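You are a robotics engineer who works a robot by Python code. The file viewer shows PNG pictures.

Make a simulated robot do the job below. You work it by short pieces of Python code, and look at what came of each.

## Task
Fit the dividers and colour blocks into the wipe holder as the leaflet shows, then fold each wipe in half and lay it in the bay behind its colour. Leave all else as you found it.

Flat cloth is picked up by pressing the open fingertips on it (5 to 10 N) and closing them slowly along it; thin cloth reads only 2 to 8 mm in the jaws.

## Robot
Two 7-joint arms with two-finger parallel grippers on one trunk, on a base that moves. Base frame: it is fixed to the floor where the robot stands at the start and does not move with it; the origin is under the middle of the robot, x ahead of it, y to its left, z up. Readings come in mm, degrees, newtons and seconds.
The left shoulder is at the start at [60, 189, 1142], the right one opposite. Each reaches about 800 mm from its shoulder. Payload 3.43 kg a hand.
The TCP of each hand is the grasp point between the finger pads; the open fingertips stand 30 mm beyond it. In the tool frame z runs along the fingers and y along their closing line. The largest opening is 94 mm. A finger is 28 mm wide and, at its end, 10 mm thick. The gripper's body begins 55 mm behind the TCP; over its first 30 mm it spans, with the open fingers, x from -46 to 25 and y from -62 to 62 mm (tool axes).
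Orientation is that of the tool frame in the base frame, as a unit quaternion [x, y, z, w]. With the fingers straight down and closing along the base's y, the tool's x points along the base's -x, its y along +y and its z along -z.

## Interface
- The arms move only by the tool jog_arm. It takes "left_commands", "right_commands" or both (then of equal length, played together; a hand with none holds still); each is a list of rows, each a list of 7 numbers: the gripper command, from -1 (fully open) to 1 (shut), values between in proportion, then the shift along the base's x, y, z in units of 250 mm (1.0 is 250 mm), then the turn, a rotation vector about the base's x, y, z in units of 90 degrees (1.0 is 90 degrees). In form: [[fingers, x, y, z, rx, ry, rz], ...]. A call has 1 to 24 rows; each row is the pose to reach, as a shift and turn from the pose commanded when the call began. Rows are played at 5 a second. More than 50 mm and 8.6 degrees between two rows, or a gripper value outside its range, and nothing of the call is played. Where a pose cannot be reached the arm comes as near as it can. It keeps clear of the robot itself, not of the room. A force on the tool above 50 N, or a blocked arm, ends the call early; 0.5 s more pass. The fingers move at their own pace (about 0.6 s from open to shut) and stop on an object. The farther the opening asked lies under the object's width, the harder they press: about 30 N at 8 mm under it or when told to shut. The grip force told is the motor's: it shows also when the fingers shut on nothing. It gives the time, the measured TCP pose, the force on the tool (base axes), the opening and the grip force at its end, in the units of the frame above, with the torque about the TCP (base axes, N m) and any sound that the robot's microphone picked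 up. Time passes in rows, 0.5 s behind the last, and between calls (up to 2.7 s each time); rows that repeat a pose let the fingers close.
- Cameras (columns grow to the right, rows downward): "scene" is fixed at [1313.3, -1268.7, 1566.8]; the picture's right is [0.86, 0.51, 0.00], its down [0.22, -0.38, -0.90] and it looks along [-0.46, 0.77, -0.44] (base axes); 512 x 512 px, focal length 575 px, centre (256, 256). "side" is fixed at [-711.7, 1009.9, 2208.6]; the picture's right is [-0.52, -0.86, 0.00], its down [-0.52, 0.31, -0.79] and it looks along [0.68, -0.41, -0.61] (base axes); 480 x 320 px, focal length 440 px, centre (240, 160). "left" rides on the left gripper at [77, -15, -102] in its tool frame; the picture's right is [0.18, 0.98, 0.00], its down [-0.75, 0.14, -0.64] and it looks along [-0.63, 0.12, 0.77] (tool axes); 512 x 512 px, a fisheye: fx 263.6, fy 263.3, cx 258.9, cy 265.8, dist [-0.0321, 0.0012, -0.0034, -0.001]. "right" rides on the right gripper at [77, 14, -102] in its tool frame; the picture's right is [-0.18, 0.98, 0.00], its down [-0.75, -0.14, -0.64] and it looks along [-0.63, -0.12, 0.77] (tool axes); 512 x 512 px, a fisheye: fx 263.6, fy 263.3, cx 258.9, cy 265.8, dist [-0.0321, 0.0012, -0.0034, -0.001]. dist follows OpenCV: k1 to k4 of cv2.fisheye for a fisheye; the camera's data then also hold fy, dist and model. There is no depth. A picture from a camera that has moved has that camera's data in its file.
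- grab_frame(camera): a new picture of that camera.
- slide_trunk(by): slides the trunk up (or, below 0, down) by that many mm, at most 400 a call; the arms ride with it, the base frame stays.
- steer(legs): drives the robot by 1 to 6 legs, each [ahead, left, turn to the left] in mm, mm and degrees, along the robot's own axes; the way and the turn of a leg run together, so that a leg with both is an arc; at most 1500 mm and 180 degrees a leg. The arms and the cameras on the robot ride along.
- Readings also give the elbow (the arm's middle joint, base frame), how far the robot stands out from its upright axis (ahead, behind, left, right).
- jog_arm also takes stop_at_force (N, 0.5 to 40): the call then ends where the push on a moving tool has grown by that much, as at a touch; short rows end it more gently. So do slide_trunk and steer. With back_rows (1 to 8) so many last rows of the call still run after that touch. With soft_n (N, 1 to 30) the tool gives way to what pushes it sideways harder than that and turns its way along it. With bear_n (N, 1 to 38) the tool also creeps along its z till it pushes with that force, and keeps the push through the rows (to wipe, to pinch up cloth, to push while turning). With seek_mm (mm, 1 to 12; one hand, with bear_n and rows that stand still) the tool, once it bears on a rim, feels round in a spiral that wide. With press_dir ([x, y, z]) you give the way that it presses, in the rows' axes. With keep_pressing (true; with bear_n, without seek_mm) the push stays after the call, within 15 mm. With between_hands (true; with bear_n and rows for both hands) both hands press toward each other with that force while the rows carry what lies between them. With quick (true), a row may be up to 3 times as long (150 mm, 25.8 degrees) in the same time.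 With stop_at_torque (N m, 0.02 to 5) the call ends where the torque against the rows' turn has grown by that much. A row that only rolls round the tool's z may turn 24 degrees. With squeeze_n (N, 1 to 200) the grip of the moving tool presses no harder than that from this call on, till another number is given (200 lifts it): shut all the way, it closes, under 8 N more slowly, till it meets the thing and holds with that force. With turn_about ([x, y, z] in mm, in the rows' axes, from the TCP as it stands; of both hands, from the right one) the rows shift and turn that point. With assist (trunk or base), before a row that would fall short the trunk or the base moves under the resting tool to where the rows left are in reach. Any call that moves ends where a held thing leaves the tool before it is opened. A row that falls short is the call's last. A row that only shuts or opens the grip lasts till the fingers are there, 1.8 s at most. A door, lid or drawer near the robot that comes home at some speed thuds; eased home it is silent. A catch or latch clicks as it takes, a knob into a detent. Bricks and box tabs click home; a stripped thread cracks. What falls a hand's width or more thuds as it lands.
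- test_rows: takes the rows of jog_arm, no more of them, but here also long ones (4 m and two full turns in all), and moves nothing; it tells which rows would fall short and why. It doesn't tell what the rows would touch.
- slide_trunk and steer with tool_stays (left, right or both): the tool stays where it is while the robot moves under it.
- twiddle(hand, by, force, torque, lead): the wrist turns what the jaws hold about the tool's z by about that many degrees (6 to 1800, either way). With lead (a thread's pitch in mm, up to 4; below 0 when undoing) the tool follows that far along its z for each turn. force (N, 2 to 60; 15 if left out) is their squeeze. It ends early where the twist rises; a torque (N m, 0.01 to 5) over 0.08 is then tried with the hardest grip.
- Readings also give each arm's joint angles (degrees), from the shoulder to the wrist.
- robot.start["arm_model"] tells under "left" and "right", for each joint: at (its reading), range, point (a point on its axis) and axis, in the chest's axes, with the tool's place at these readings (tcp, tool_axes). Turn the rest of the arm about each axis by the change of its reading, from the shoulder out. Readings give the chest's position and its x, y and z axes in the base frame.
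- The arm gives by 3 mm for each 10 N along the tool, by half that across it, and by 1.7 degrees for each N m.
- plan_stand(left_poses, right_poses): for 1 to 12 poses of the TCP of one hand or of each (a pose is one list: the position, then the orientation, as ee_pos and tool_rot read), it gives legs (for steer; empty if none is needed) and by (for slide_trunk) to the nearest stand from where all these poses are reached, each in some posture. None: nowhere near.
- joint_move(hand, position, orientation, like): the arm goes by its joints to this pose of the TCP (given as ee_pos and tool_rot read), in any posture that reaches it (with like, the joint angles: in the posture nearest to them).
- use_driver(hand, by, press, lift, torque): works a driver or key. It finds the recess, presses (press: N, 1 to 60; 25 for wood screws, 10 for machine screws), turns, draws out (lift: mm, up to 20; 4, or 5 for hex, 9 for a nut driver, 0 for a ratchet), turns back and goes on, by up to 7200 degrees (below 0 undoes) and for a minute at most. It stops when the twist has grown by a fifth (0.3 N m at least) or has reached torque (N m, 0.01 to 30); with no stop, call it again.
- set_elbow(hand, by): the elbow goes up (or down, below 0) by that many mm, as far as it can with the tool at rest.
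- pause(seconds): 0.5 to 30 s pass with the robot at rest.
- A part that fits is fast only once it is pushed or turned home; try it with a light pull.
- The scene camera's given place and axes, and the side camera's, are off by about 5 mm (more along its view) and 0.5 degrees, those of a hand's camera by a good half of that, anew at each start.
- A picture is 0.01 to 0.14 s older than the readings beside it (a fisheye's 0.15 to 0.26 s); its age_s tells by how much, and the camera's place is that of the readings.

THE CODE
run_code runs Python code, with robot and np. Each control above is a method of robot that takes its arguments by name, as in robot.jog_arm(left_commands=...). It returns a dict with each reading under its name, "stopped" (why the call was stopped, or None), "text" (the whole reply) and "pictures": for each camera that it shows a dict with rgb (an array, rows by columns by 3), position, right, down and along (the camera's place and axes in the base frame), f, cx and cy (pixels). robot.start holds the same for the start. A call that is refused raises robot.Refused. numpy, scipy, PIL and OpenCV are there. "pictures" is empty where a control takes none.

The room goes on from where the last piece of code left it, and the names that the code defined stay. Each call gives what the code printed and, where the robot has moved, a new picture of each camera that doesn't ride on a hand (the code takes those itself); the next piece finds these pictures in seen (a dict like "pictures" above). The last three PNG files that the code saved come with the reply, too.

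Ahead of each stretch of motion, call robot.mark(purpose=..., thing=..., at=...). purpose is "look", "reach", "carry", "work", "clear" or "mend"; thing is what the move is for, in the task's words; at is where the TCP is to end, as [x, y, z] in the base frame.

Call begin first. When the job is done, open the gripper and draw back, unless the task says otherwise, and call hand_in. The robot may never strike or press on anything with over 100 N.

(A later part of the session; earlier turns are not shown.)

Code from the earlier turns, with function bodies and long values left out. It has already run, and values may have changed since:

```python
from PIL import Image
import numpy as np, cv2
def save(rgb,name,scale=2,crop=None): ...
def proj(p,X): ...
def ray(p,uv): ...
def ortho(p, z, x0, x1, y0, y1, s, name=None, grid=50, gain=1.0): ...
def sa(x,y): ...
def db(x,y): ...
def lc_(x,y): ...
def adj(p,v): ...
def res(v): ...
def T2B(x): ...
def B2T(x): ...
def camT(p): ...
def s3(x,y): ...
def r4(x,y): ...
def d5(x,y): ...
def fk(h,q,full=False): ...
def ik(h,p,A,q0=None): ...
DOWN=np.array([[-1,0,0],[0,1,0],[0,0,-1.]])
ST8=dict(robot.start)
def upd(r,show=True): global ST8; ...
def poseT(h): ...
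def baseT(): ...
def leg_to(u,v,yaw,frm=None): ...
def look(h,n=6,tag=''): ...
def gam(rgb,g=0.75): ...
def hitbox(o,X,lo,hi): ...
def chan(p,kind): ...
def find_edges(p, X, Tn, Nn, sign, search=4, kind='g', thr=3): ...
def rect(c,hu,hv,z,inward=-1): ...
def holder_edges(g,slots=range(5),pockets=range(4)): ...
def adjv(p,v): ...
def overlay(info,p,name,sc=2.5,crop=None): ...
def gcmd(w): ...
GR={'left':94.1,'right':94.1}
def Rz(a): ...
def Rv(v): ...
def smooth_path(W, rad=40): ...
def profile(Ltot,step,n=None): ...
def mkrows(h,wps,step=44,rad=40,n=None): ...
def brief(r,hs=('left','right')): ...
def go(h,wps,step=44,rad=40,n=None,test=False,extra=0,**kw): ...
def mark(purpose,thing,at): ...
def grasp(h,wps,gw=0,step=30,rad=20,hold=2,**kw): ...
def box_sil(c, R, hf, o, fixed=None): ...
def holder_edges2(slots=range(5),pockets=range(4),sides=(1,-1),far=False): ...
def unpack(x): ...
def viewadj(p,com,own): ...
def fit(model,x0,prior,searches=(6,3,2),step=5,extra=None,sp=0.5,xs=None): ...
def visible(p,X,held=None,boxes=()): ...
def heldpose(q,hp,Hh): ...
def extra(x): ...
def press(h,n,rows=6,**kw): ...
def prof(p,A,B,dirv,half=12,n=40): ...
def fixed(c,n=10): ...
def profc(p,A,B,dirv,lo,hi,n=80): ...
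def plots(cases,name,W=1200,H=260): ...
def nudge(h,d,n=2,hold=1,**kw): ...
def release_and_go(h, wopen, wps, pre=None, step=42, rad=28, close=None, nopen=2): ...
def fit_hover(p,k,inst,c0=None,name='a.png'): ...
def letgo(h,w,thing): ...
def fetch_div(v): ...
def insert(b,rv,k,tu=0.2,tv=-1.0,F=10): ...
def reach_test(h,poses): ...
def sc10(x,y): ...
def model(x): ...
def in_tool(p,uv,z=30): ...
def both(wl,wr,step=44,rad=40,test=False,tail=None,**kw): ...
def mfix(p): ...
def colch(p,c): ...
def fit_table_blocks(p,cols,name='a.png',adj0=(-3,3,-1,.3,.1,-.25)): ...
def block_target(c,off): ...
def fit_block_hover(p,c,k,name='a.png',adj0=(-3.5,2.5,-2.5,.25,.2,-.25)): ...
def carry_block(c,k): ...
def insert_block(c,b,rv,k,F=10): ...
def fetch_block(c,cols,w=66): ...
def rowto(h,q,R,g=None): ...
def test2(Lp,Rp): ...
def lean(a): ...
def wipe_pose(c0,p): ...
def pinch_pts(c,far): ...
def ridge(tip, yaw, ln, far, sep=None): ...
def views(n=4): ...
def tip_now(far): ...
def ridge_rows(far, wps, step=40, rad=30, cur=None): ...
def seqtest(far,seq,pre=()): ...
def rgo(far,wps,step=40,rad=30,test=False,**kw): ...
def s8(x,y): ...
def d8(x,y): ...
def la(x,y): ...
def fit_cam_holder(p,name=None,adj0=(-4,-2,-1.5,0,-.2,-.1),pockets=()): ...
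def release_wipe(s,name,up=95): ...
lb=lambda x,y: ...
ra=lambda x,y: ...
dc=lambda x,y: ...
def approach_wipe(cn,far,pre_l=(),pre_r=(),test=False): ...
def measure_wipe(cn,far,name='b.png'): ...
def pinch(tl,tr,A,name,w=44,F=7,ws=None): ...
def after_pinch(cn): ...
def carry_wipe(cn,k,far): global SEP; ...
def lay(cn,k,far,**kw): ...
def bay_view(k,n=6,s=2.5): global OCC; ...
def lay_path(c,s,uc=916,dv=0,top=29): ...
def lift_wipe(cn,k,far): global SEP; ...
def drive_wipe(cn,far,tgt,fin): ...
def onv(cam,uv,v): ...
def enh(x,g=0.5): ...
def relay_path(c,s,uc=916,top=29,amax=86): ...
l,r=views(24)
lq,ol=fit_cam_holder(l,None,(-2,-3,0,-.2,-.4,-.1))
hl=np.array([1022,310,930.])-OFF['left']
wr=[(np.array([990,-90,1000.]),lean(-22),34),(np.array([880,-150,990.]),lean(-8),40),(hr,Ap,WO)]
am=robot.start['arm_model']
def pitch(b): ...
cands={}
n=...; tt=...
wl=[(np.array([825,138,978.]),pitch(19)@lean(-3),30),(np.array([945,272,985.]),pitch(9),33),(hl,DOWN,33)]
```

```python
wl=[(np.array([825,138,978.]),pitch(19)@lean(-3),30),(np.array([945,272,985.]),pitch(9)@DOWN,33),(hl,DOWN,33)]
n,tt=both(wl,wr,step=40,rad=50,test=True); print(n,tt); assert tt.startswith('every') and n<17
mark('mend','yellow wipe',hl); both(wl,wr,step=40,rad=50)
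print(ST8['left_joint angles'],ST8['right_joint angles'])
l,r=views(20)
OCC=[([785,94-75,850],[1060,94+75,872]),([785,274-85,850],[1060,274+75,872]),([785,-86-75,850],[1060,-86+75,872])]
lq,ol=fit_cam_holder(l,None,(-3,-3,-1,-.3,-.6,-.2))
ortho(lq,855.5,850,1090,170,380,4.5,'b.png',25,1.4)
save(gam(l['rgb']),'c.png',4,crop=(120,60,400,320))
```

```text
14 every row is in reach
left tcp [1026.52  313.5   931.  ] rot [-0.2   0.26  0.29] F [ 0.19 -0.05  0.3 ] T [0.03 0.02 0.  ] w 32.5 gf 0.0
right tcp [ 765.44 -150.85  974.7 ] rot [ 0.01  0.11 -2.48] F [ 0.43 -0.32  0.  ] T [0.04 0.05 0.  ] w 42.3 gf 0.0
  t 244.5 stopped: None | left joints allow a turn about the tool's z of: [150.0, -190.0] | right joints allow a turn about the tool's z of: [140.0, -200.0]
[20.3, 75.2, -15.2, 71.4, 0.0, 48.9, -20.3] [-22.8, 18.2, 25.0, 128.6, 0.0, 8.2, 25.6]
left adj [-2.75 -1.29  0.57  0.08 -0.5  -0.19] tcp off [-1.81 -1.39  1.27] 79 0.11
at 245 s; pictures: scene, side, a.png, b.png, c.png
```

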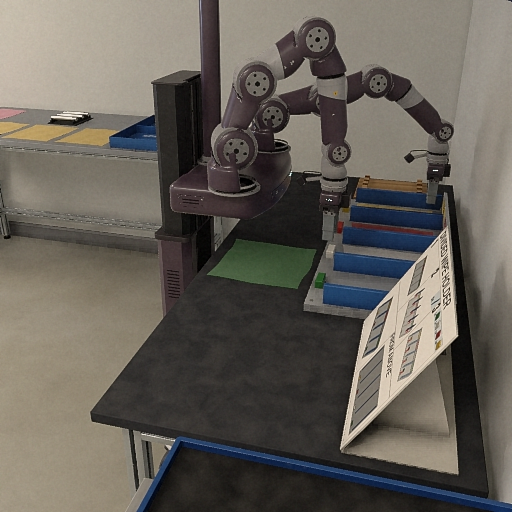

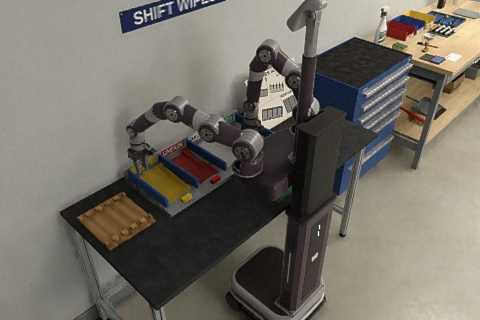

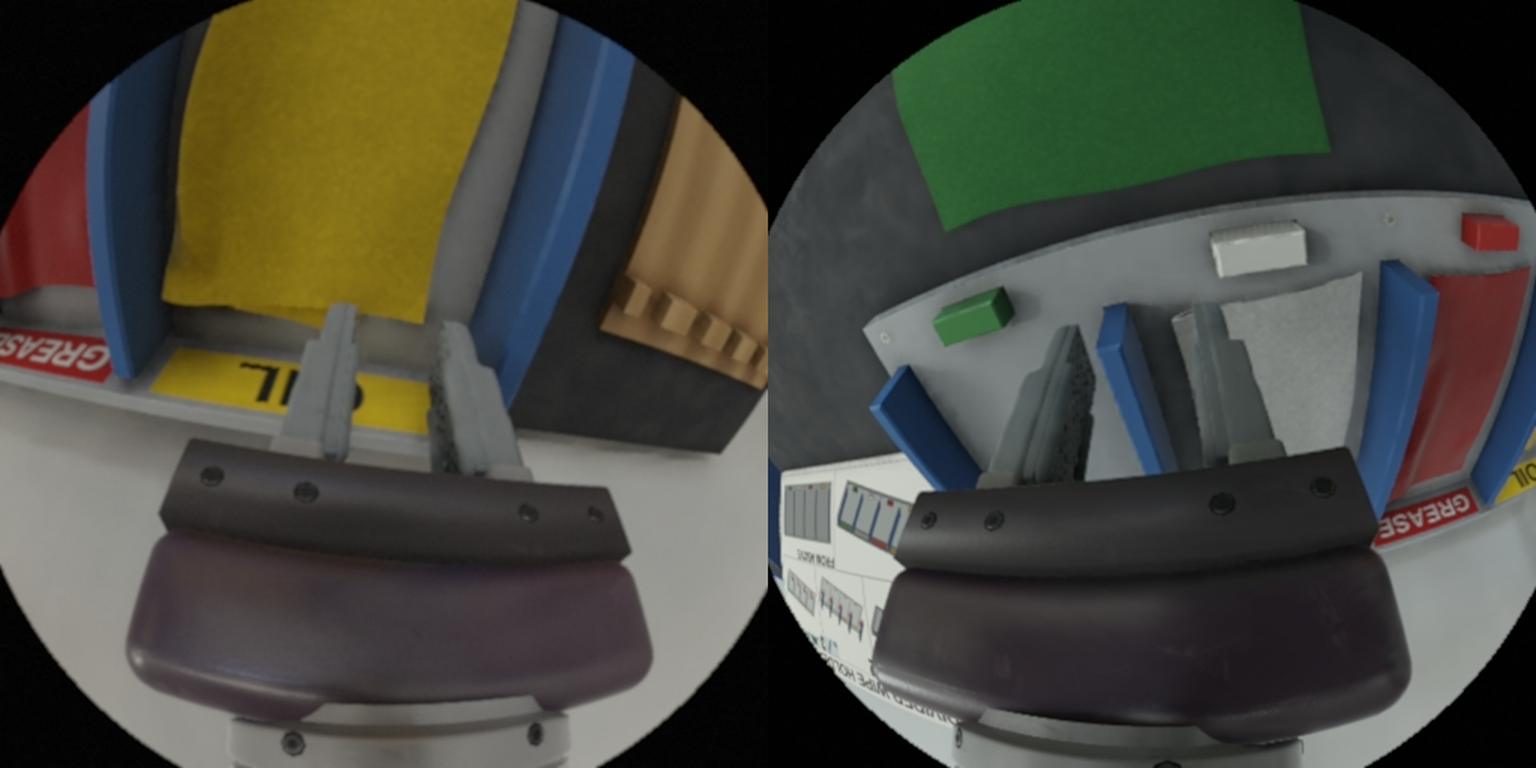

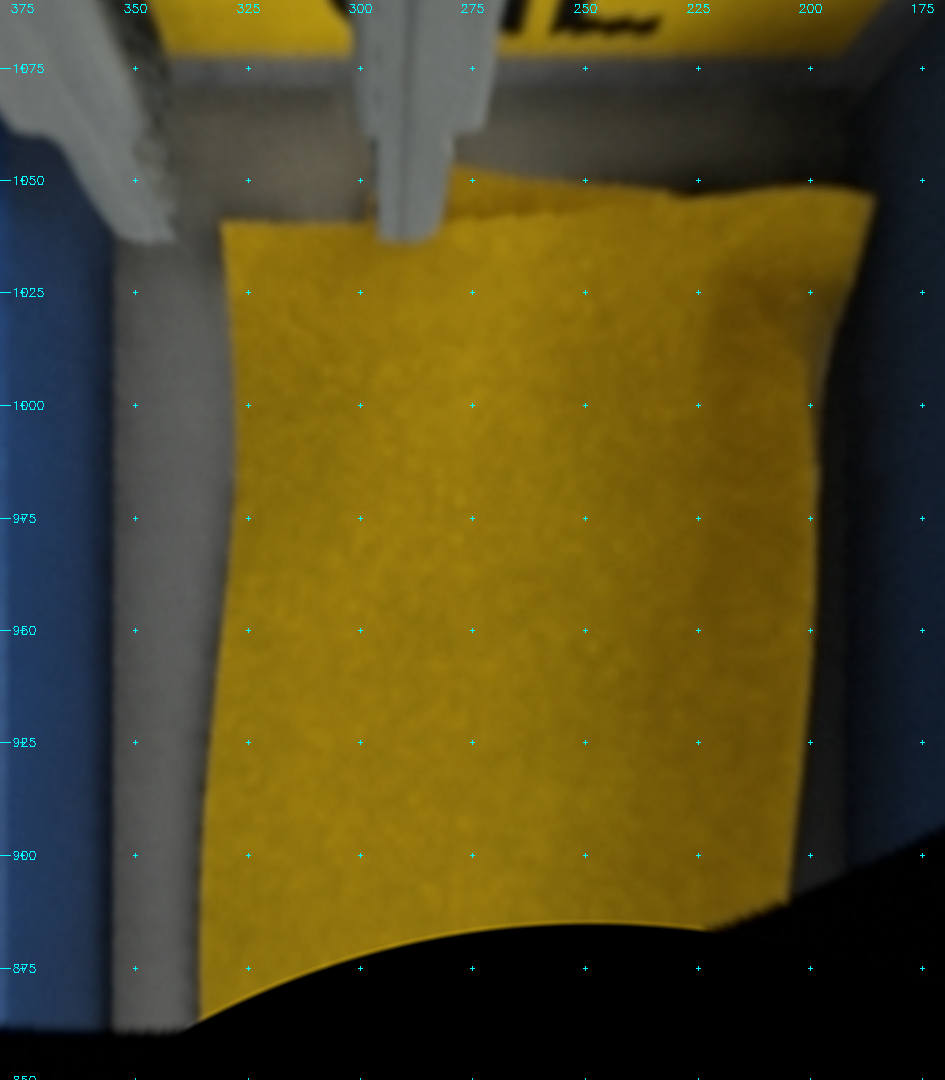

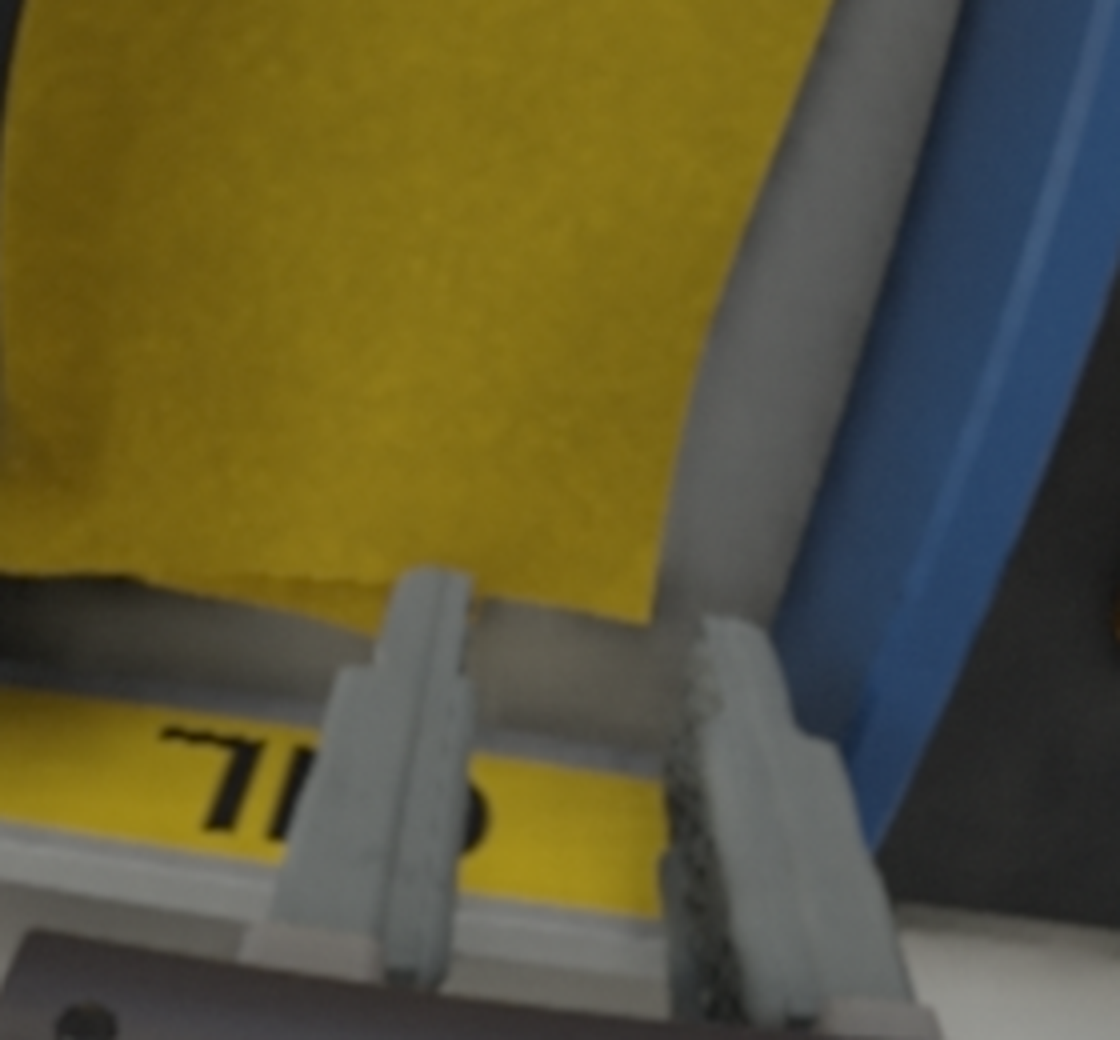

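```python
Ain=np.array([1037,325,855.3]); Bin=np.array([1046.5,287,855.3]); dv_=Ain-Bin; w0=np.linalg.norm(dv_); psi=np.degrees(np.arctan2(-dv_[0],dv_[1])); dd=dv_/w0
Rx_=Rz(psi)@pitch(40)@DOWN; CT=np.array([13.3,0,29.5])
tX=(Ain+Bin)/2-Rx_@CT-ol; print(w0,psi,tX,Rx_@CT)
pre=tX+[-5,0,9]
p0=poseT('left')[0]
wl=[((p0+pre)/2+[-4,0,8],Rz(psi*.6)@pitch(26)@DOWN,36),(pre,Rx_,w0)]
tt=go('left',wl,step=26,rad=20,test=True); print(tt); assert tt.startswith('every')
mark('mend','yellow wipe',pre); go('left',wl,step=26,rad=20,extra=1)
print(ST8['left_joint angles'])
l=mfix(look('left',20))
lq,ol2=fit_cam_holder(l,None,(-3,-1.5,0,0,-.5,-.2))
ortho(lq,855.5,960,1090,200,370,6,'b.png',25,1.4)
save(gam(l['rgb']),'a.png',2); save(gam(l['rgb']),'c.png',6,crop=(180,130,360,290))
```

```text
39.16950344336777 14.036243467926479 [1035.05  305.26  885.18] [  8.51   2.13 -31.15]
every row is in reach
left tcp [1029.74  304.66  895.1 ] rot [  5.02 -40.03  13.15] F [0.98 0.57 0.7 ] T [-0.07  0.16 -0.03] w 38.5 gf 0.1
  t 247.1 stopped: None | left joints allow a turn about the tool's z of: [120.0, -340.0]
[21.1, 28.7, 84.6, 28.7, 113.8, 5.2, -119.8]
left adj [-1.42 -3.31  0.52 -0.14  0.16 -0.06] tcp off [-1.46 -3.5   0.07] 49 0.1
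at 247 s; pictures: scene, side, b.png, a.png, c.png
```

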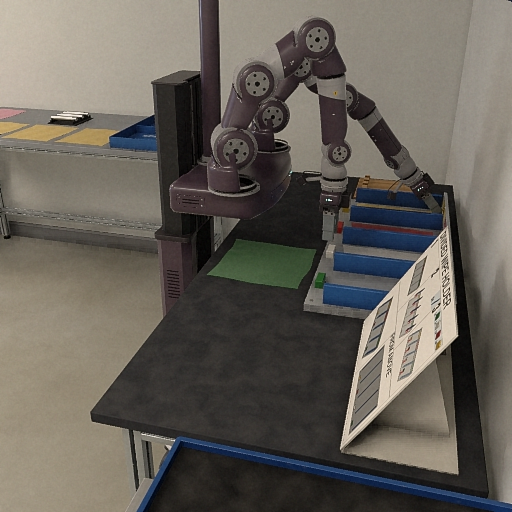

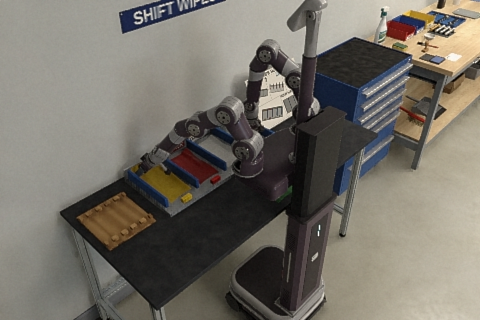

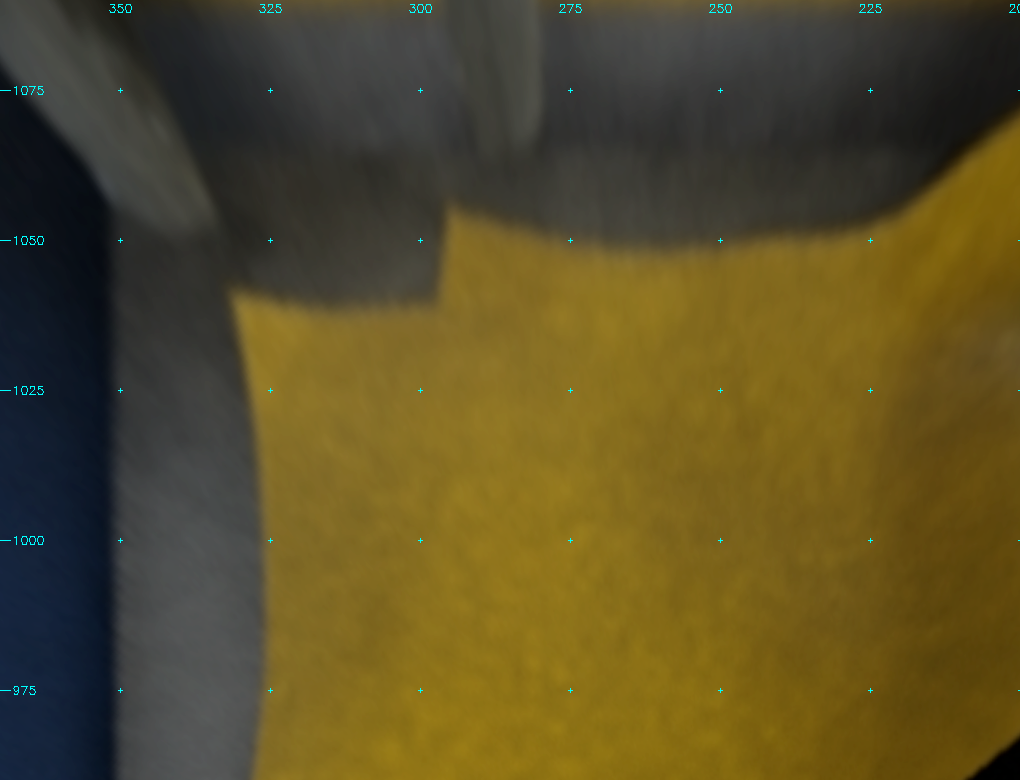

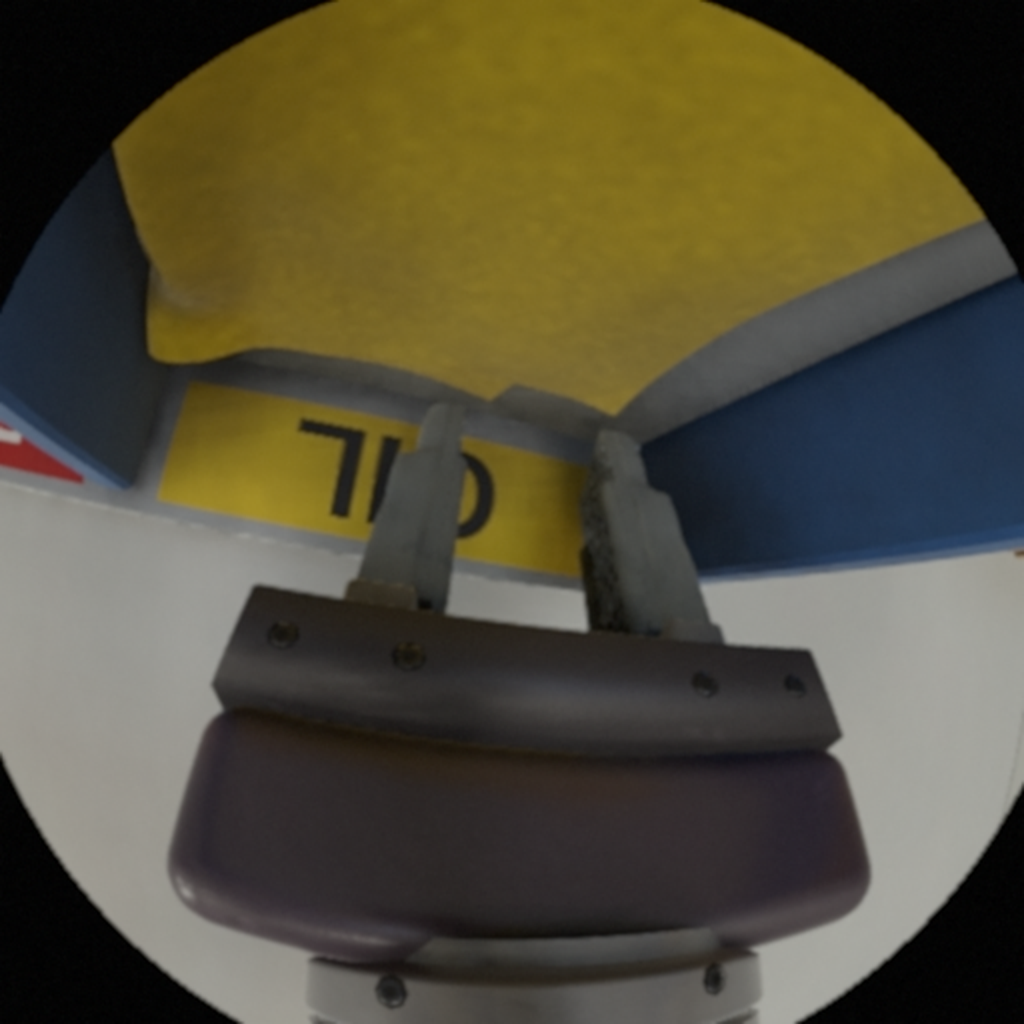

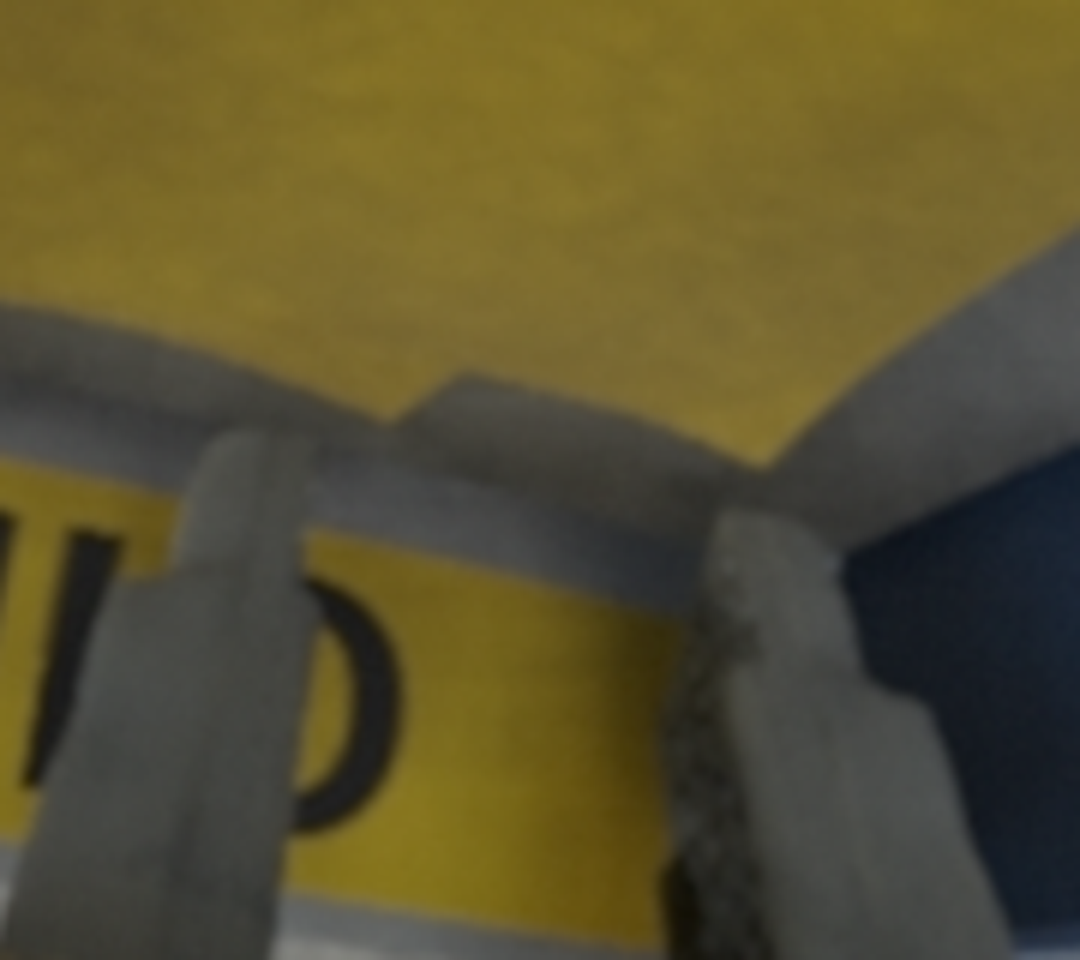

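```python
p,A=poseT('left'); w=ST8['left_gripper_width']
print(lq['tcp'],p, [k for k in lq.keys() if k!='rgb'])
At=lq['A'] if 'A' in lq else A
o=np.array(lq['position']); 
def tool_pt(uv,y):
    d=At.T@ray(lq,np.array([uv],float))[0]; oc=At.T@(o-lq['tcp']); t=(y-oc[1])/d[1]; return oc+d*t
print('A inner',tool_pt((180+718/6-.5,130+515/6-.5),w/2), 'A far',tool_pt((180+660/6-.5,130+720/6-.5),w/2))
im=cv2.resize(gam(l['rgb']).astype(np.uint8)[130:290,180:360],None,fx=6,fy=6,interpolation=cv2.INTER_CUBIC)
for y in (-w/2-8,-w/2,w/2,w/2+8):
    for x,z,col in ((13.3,29.5,(255,0,0)),(-14,30,(0,255,0))):
        X=lq['tcp']+At@[x,y,z]; uv=proj(lq,X[None])[0]; cv2.circle(im,(int((uv[0]+.5-180)*6),int((uv[1]+.5-130)*6)),4,col,1)
        if x>0:
            print(X.round(1)); X[2]=855.5; uv=proj(lq,X[None])[0]; cv2.circle(im,(int((uv[0]+.5-180)*6),int((uv[1]+.5-130)*6)),4,(0,255,255),1)
Image.fromarray(im).save('c.png')
```

```text
[1028.28  301.17  895.17] [1029.74  304.66  895.1 ] ['position', 'right', 'down', 'along', 'f', 'cx', 'cy', 'fy', 'dist', 'model', 'age_s', 'sd', 'tcp', 'A', 'h', 'tag', 'open', 'my', '_r', '_br', '_g']
A inner [11.28 19.25 28.98] A far [-11.76  19.25  26.81]
[1043.3  276.8  864. ]
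[1041.4  284.6  864. ]
[1032.3  322.   864.1]
[1030.4  329.8  864.1]
at 247 s; pictures: c.png
```

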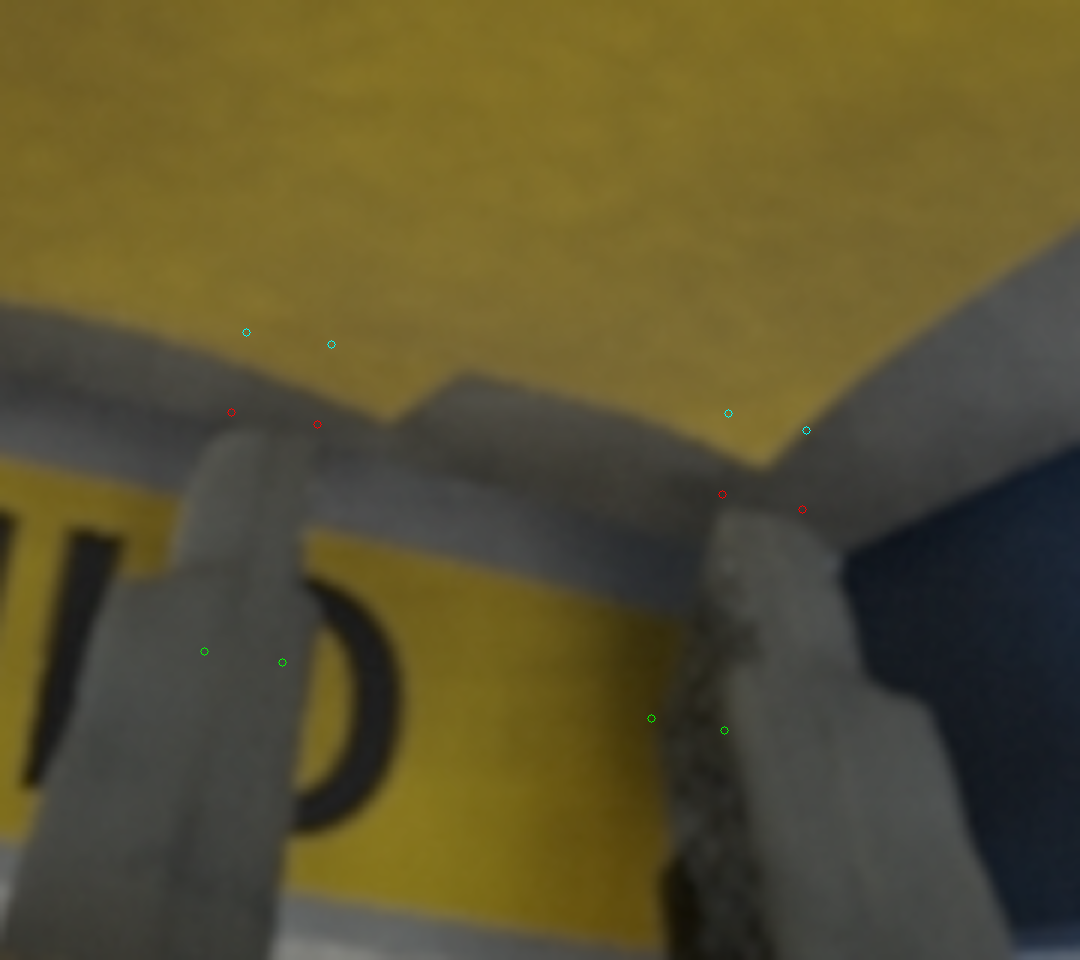

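```python
def rowT(w,d,rv=(0,0,0)): return [gcmd(w)]+list(map(float,T2B(np.array(d,float))/250))+list(map(float,T2B(np.array(rv,float))/90))
mark('mend','yellow wipe',p+[3.2,1.2,-10])
r_=upd(robot.jog_arm(left_commands=[rowT(w0,[3.2,1.2,-4]),rowT(w0,[3.2,1.2,-8])]),False); brief(r_,('left',))
r_=upd(robot.jog_arm(left_commands=[rowT(w0,[0,0,0])]*3,bear_n=5,press_dir=[0,0,-1],keep_pressing=True),False); brief(r_,('left',))
def lowlook(n=16):
    l=mfix(look('left',n)); save(gam(l['rgb']),'c.png',4,crop=(60,90,380,290)); return l
l=lowlook(); print(ST8['left_joint angles'])
```

```text
left tcp [1032.19  306.08  888.8 ] rot [  4.89 -40.17  13.07] F [-1.53 -0.31  5.6 ] T [-0.11  0.17 -0.06] w 38.5 gf 0.1
  t 247.8 stopped: None | left joints allow a turn about the tool's z of: [130.0, -340.0]
left tcp [1032.16  305.98  888.9 ] rot [  5.02 -40.03  13.04] F [-2.73  0.63  4.3 ] T [-0.08  0.18 -0.06] w 38.1 gf 0.0
  t 248.6 stopped: None | left joints allow a turn about the tool's z of: [130.0, -340.0]
[21.2, 31.2, 83.5, 27.4, 113.4, 5.4, -119.6]
at 249 s; pictures: scene, side, c.png
```

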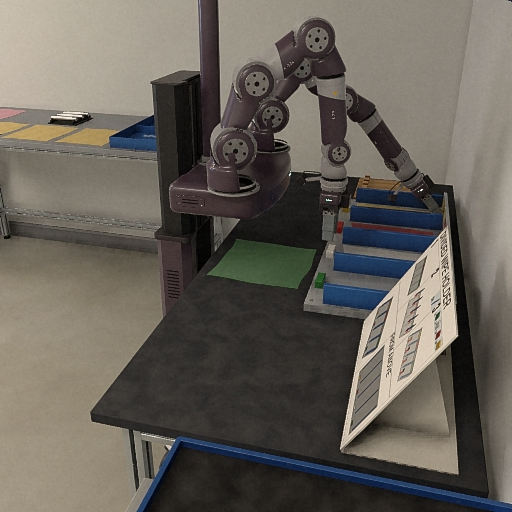

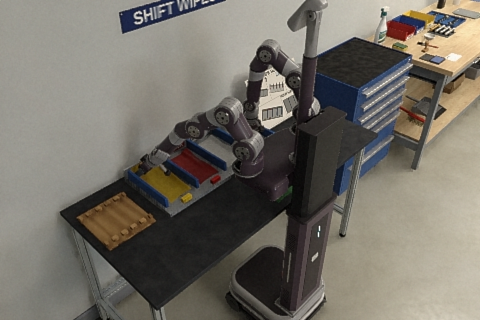

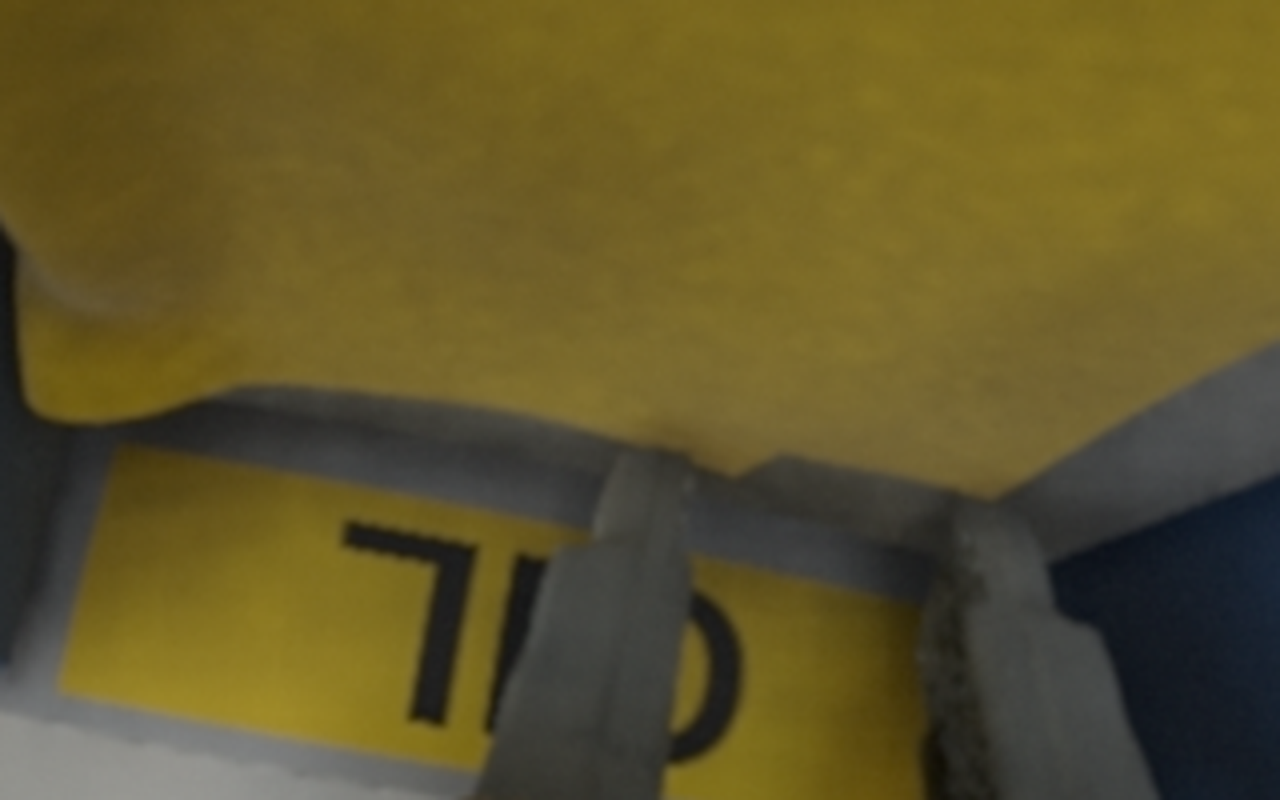

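```python
r_=upd(robot.jog_arm(left_commands=[rowT(w0,[0,0,3.5]),rowT(w0,[3.2,0.6,3.5]),rowT(w0,[3.2,0.6,1.2])]),False); brief(r_,('left',))
ws=[w0,w0,w0,w0-4,w0-8,w0-12,w0-12]
rows=[rowT(x,dd*(w0-x)/2) for x in ws]
r_=upd(robot.jog_arm(left_commands=rows,bear_n=5,press_dir=[0,0,-1],keep_pressing=True),False); brief(r_,('left',)); GR['left']=ws[-1]
l=lowlook(); print(ST8['left_joint angles'])
```

```text
left tcp [1032.41  306.12  889.3 ] rot [  4.95 -39.67  12.91] F [-8.03 -0.23  3.5 ] T [-0.08  0.18 -0.23] w 38.1 gf 0.0
  t 249.4 stopped: None | left joints allow a turn about the tool's z of: [130.0, -340.0]
left tcp [1033.52  311.42  889.1 ] rot [  4.45 -39.85  13.16] F [-4.52 -2.2   4.7 ] T [-0.11  0.16 -0.18] w 26.9 gf 0.9
  t 251.1 stopped: None | left joints allow a turn about the tool's z of: [130.0, -340.0]
[22.1, 32.6, 80.1, 30.0, 111.9, 6.4, -118.6]
at 251 s; pictures: scene, side, c.png
```

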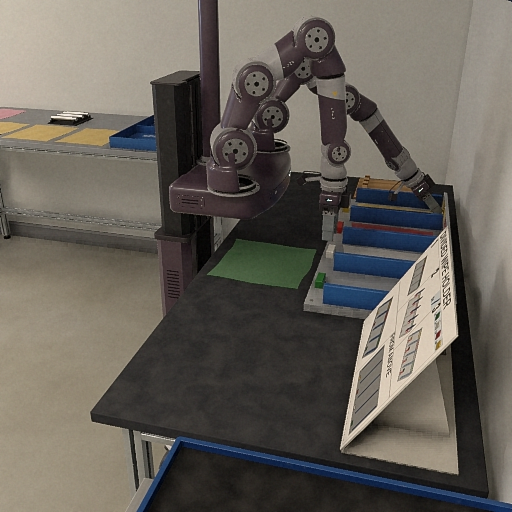

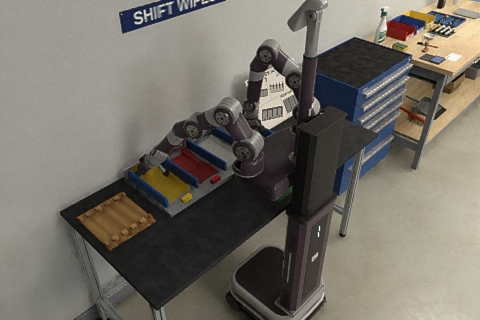

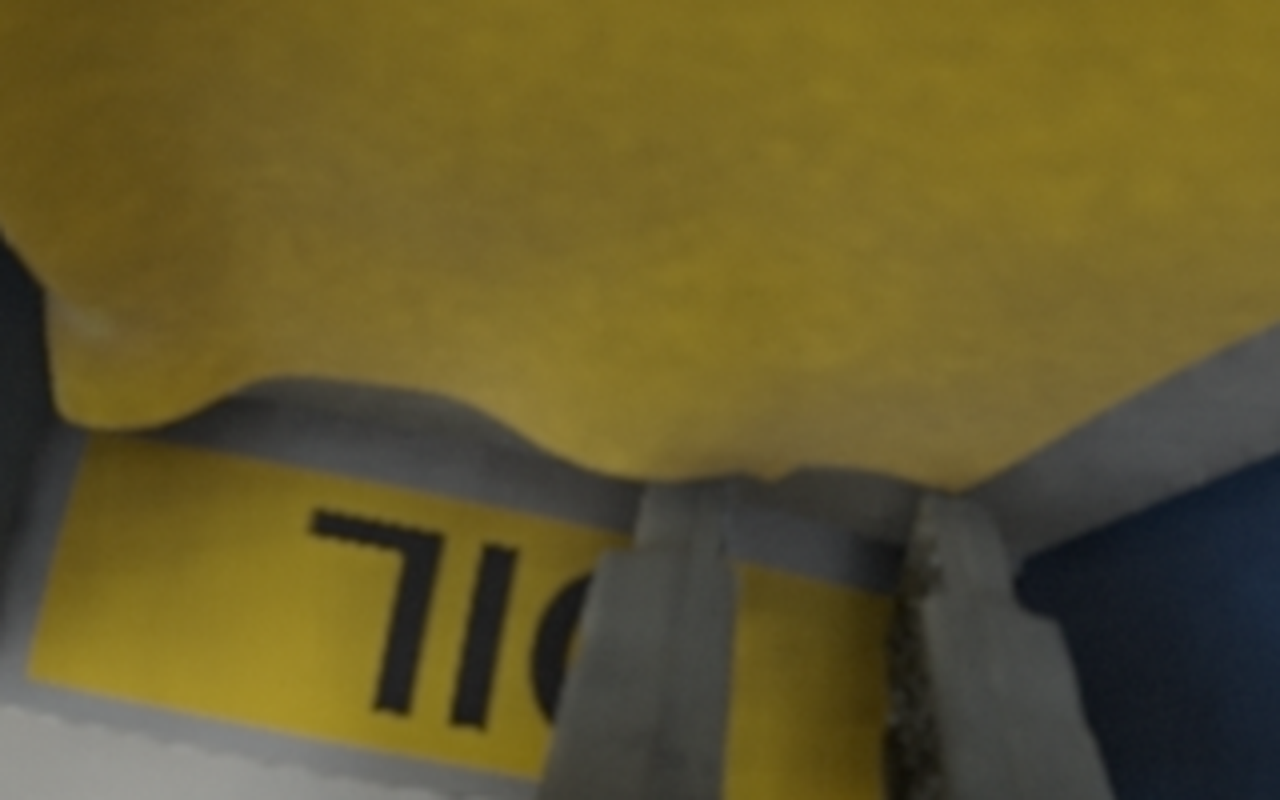

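```python
w1=ws[-1]
ws=[w1,w1-4,w1-8,w1-12,w1-12]
rows=[rowT(x,dd*(w1-x)/2+np.array([-1.,0,0])*min(i+1,4)) for i,x in enumerate(ws)]
r_=upd(robot.jog_arm(left_commands=rows,bear_n=5,press_dir=[0,0,-1],keep_pressing=True),False); brief(r_,('left',)); GR['left']=ws[-1]
l=lowlook(); print(ST8['left_joint angles'])
```

```text
left tcp [1030.04  318.15  888.8 ] rot [  4.65 -40.12  13.29] F [ 1.75 -0.05  4.8 ] T [-0.06  0.12 -0.02] w 14.7 gf 0.1
  t 252.3 stopped: None | left joints allow a turn about the tool's z of: [120.0, -340.0]
[23.1, 32.0, 81.5, 29.1, 111.5, 6.8, -118.9]
at 252 s; pictures: scene, side, c.png
```

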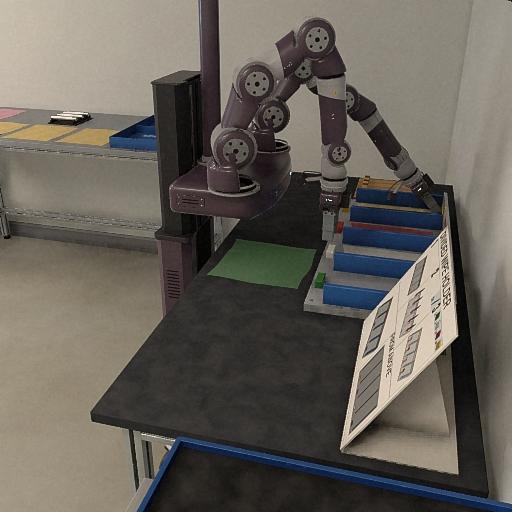

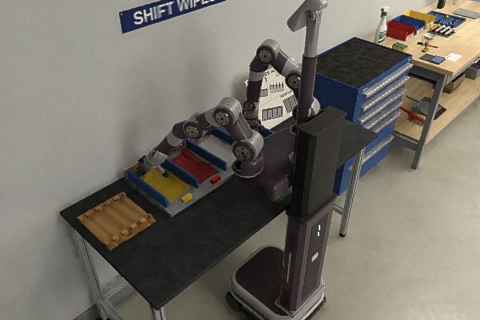

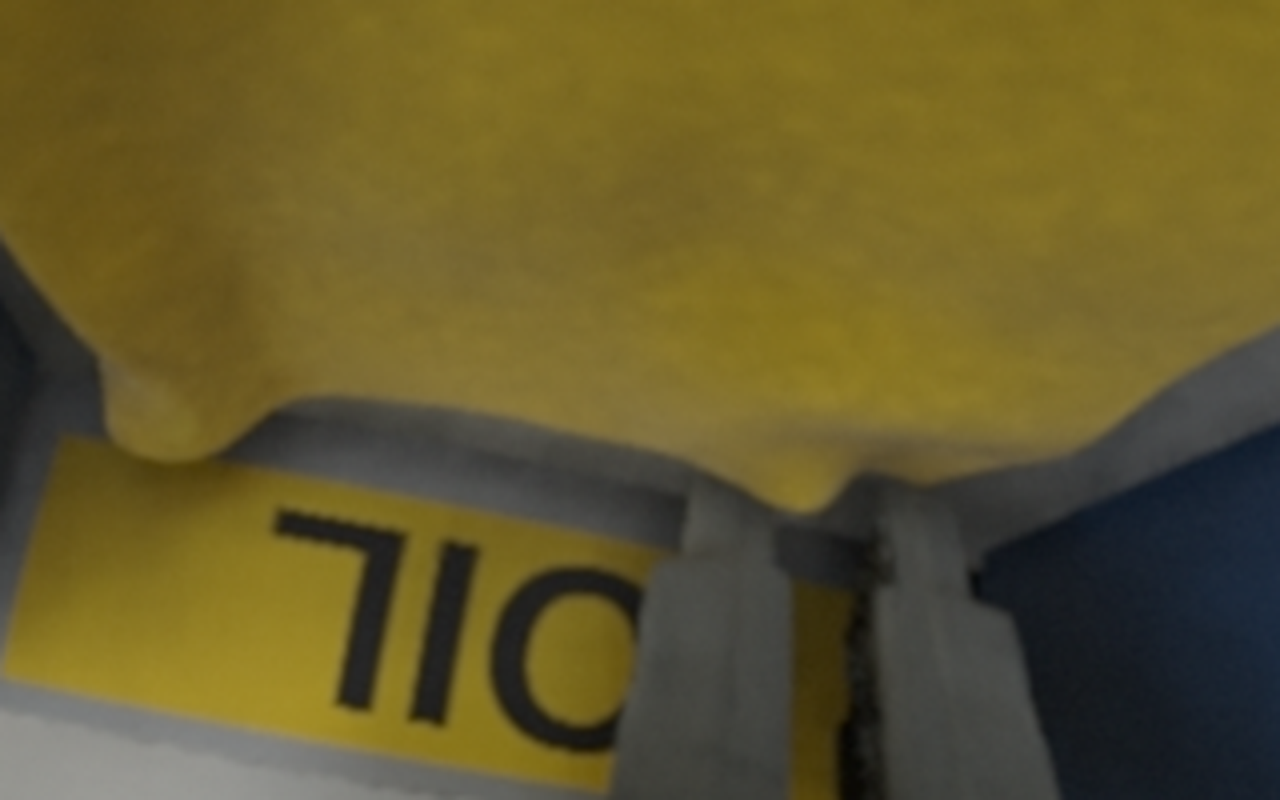

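```python
p,A=poseT('left')
up=np.array([1010,300,945.])
wl=[(p+[-3,0,14],A,17),(up,Rz(4)@pitch(12)@DOWN,30)]
tt=go('left',wl,step=26,rad=8,test=True); print(tt); assert tt.startswith('every')
mark('clear','yellow wipe',up); go('left',wl,step=26,rad=8,extra=1)
print(ST8['left_joint angles'])
l=mfix(look('left',20))
lq,ol2=fit_cam_holder(l,None,(-3,-1.5,0,0,-.5,-.2))
ortho(lq,855.5,850,1090,170,380,4.5,'b.png',25,1.4)
save(gam(l['rgb']),'c.png',4,crop=(100,40,400,300))
```

```text
every row is in reach
left tcp [1009.39  300.59  944.1 ] rot [  0.65 -11.78   3.85] F [0.39 0.31 0.4 ] T [-0.05  0.06 -0.01] w 29.7 gf 0.1
  t 254.7 stopped: None | left joints allow a turn about the tool's z of: [140.0, -190.0]
[20.9, 63.4, -13.1, 94.0, 7.8, 24.4, -24.0]
left adj [-4.46 -1.56 -3.32 -0.01 -1.11  0.12] tcp off [-2.91 -1.37 -1.47] 79 0.07
at 255 s; pictures: scene, side, b.png, c.png
```

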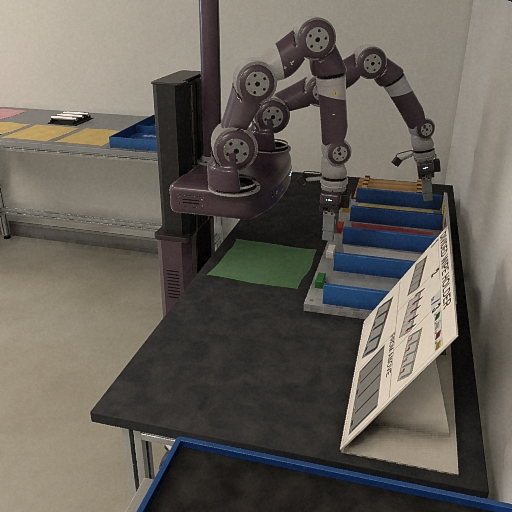

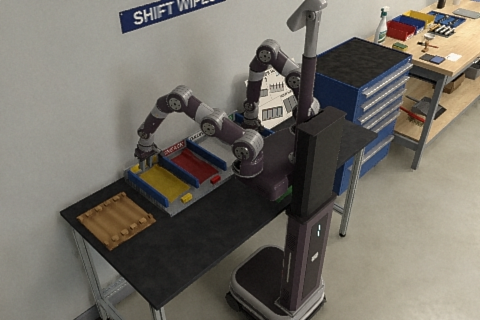

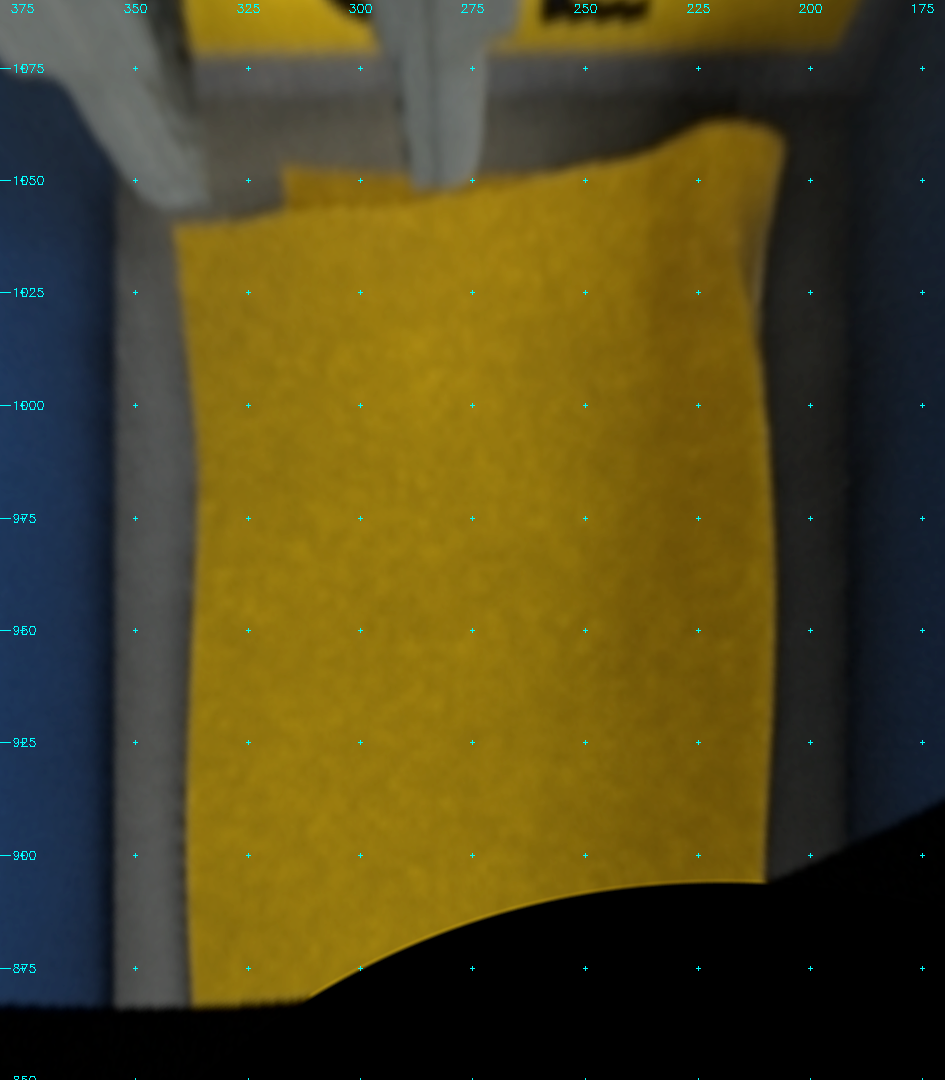

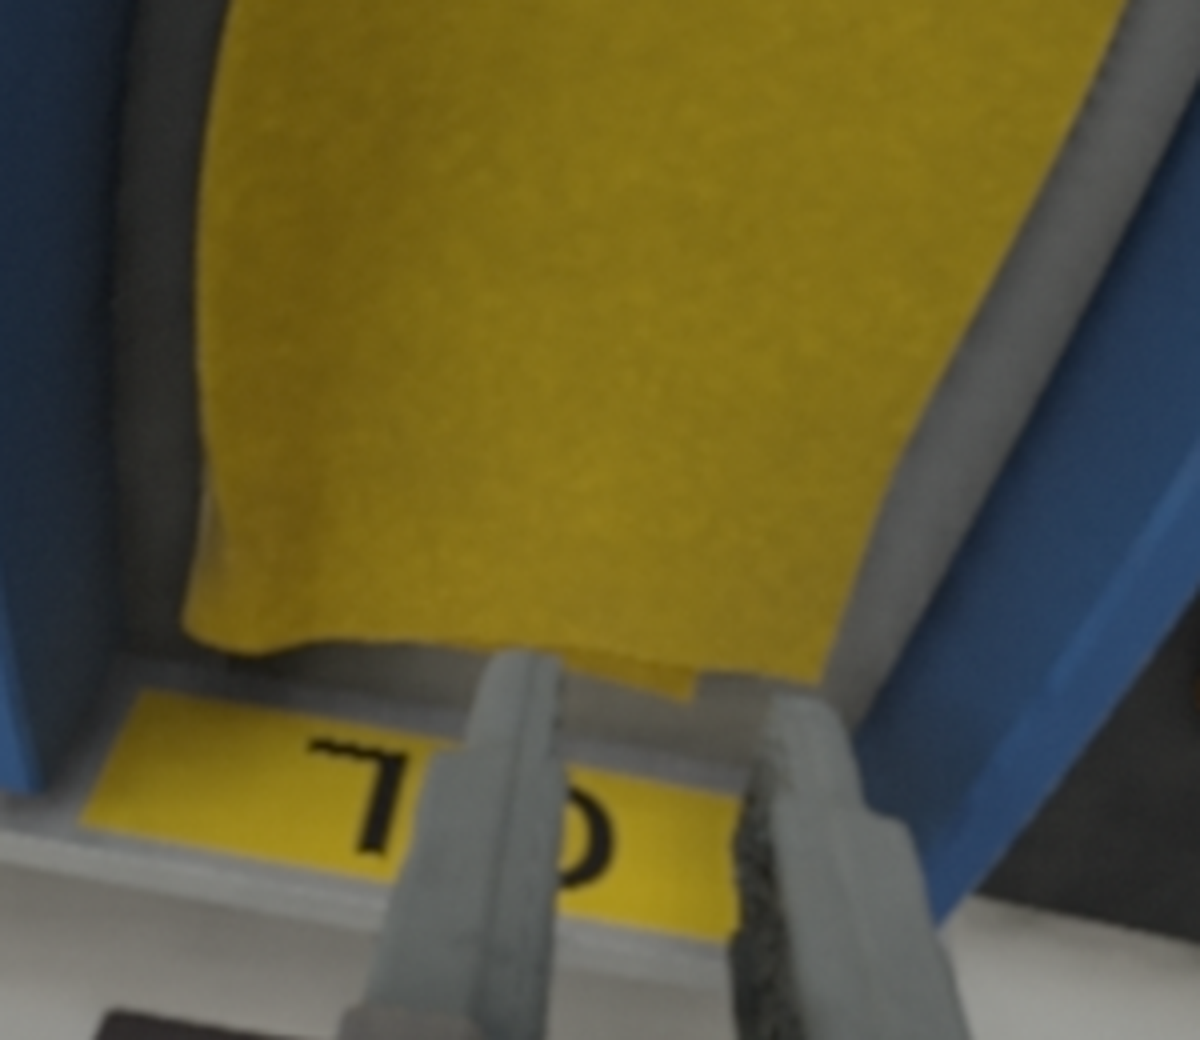

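```python
SEP=188
pre_l=[(np.array([985,240,985.]),pitch(4)@DOWN,36)]
tg=approach_wipe('green','left',pre_l=pre_l,test=True)
```

```text
14 every row is in reach (195, -54, 0)
at 255 s; pictures: scene, side
```

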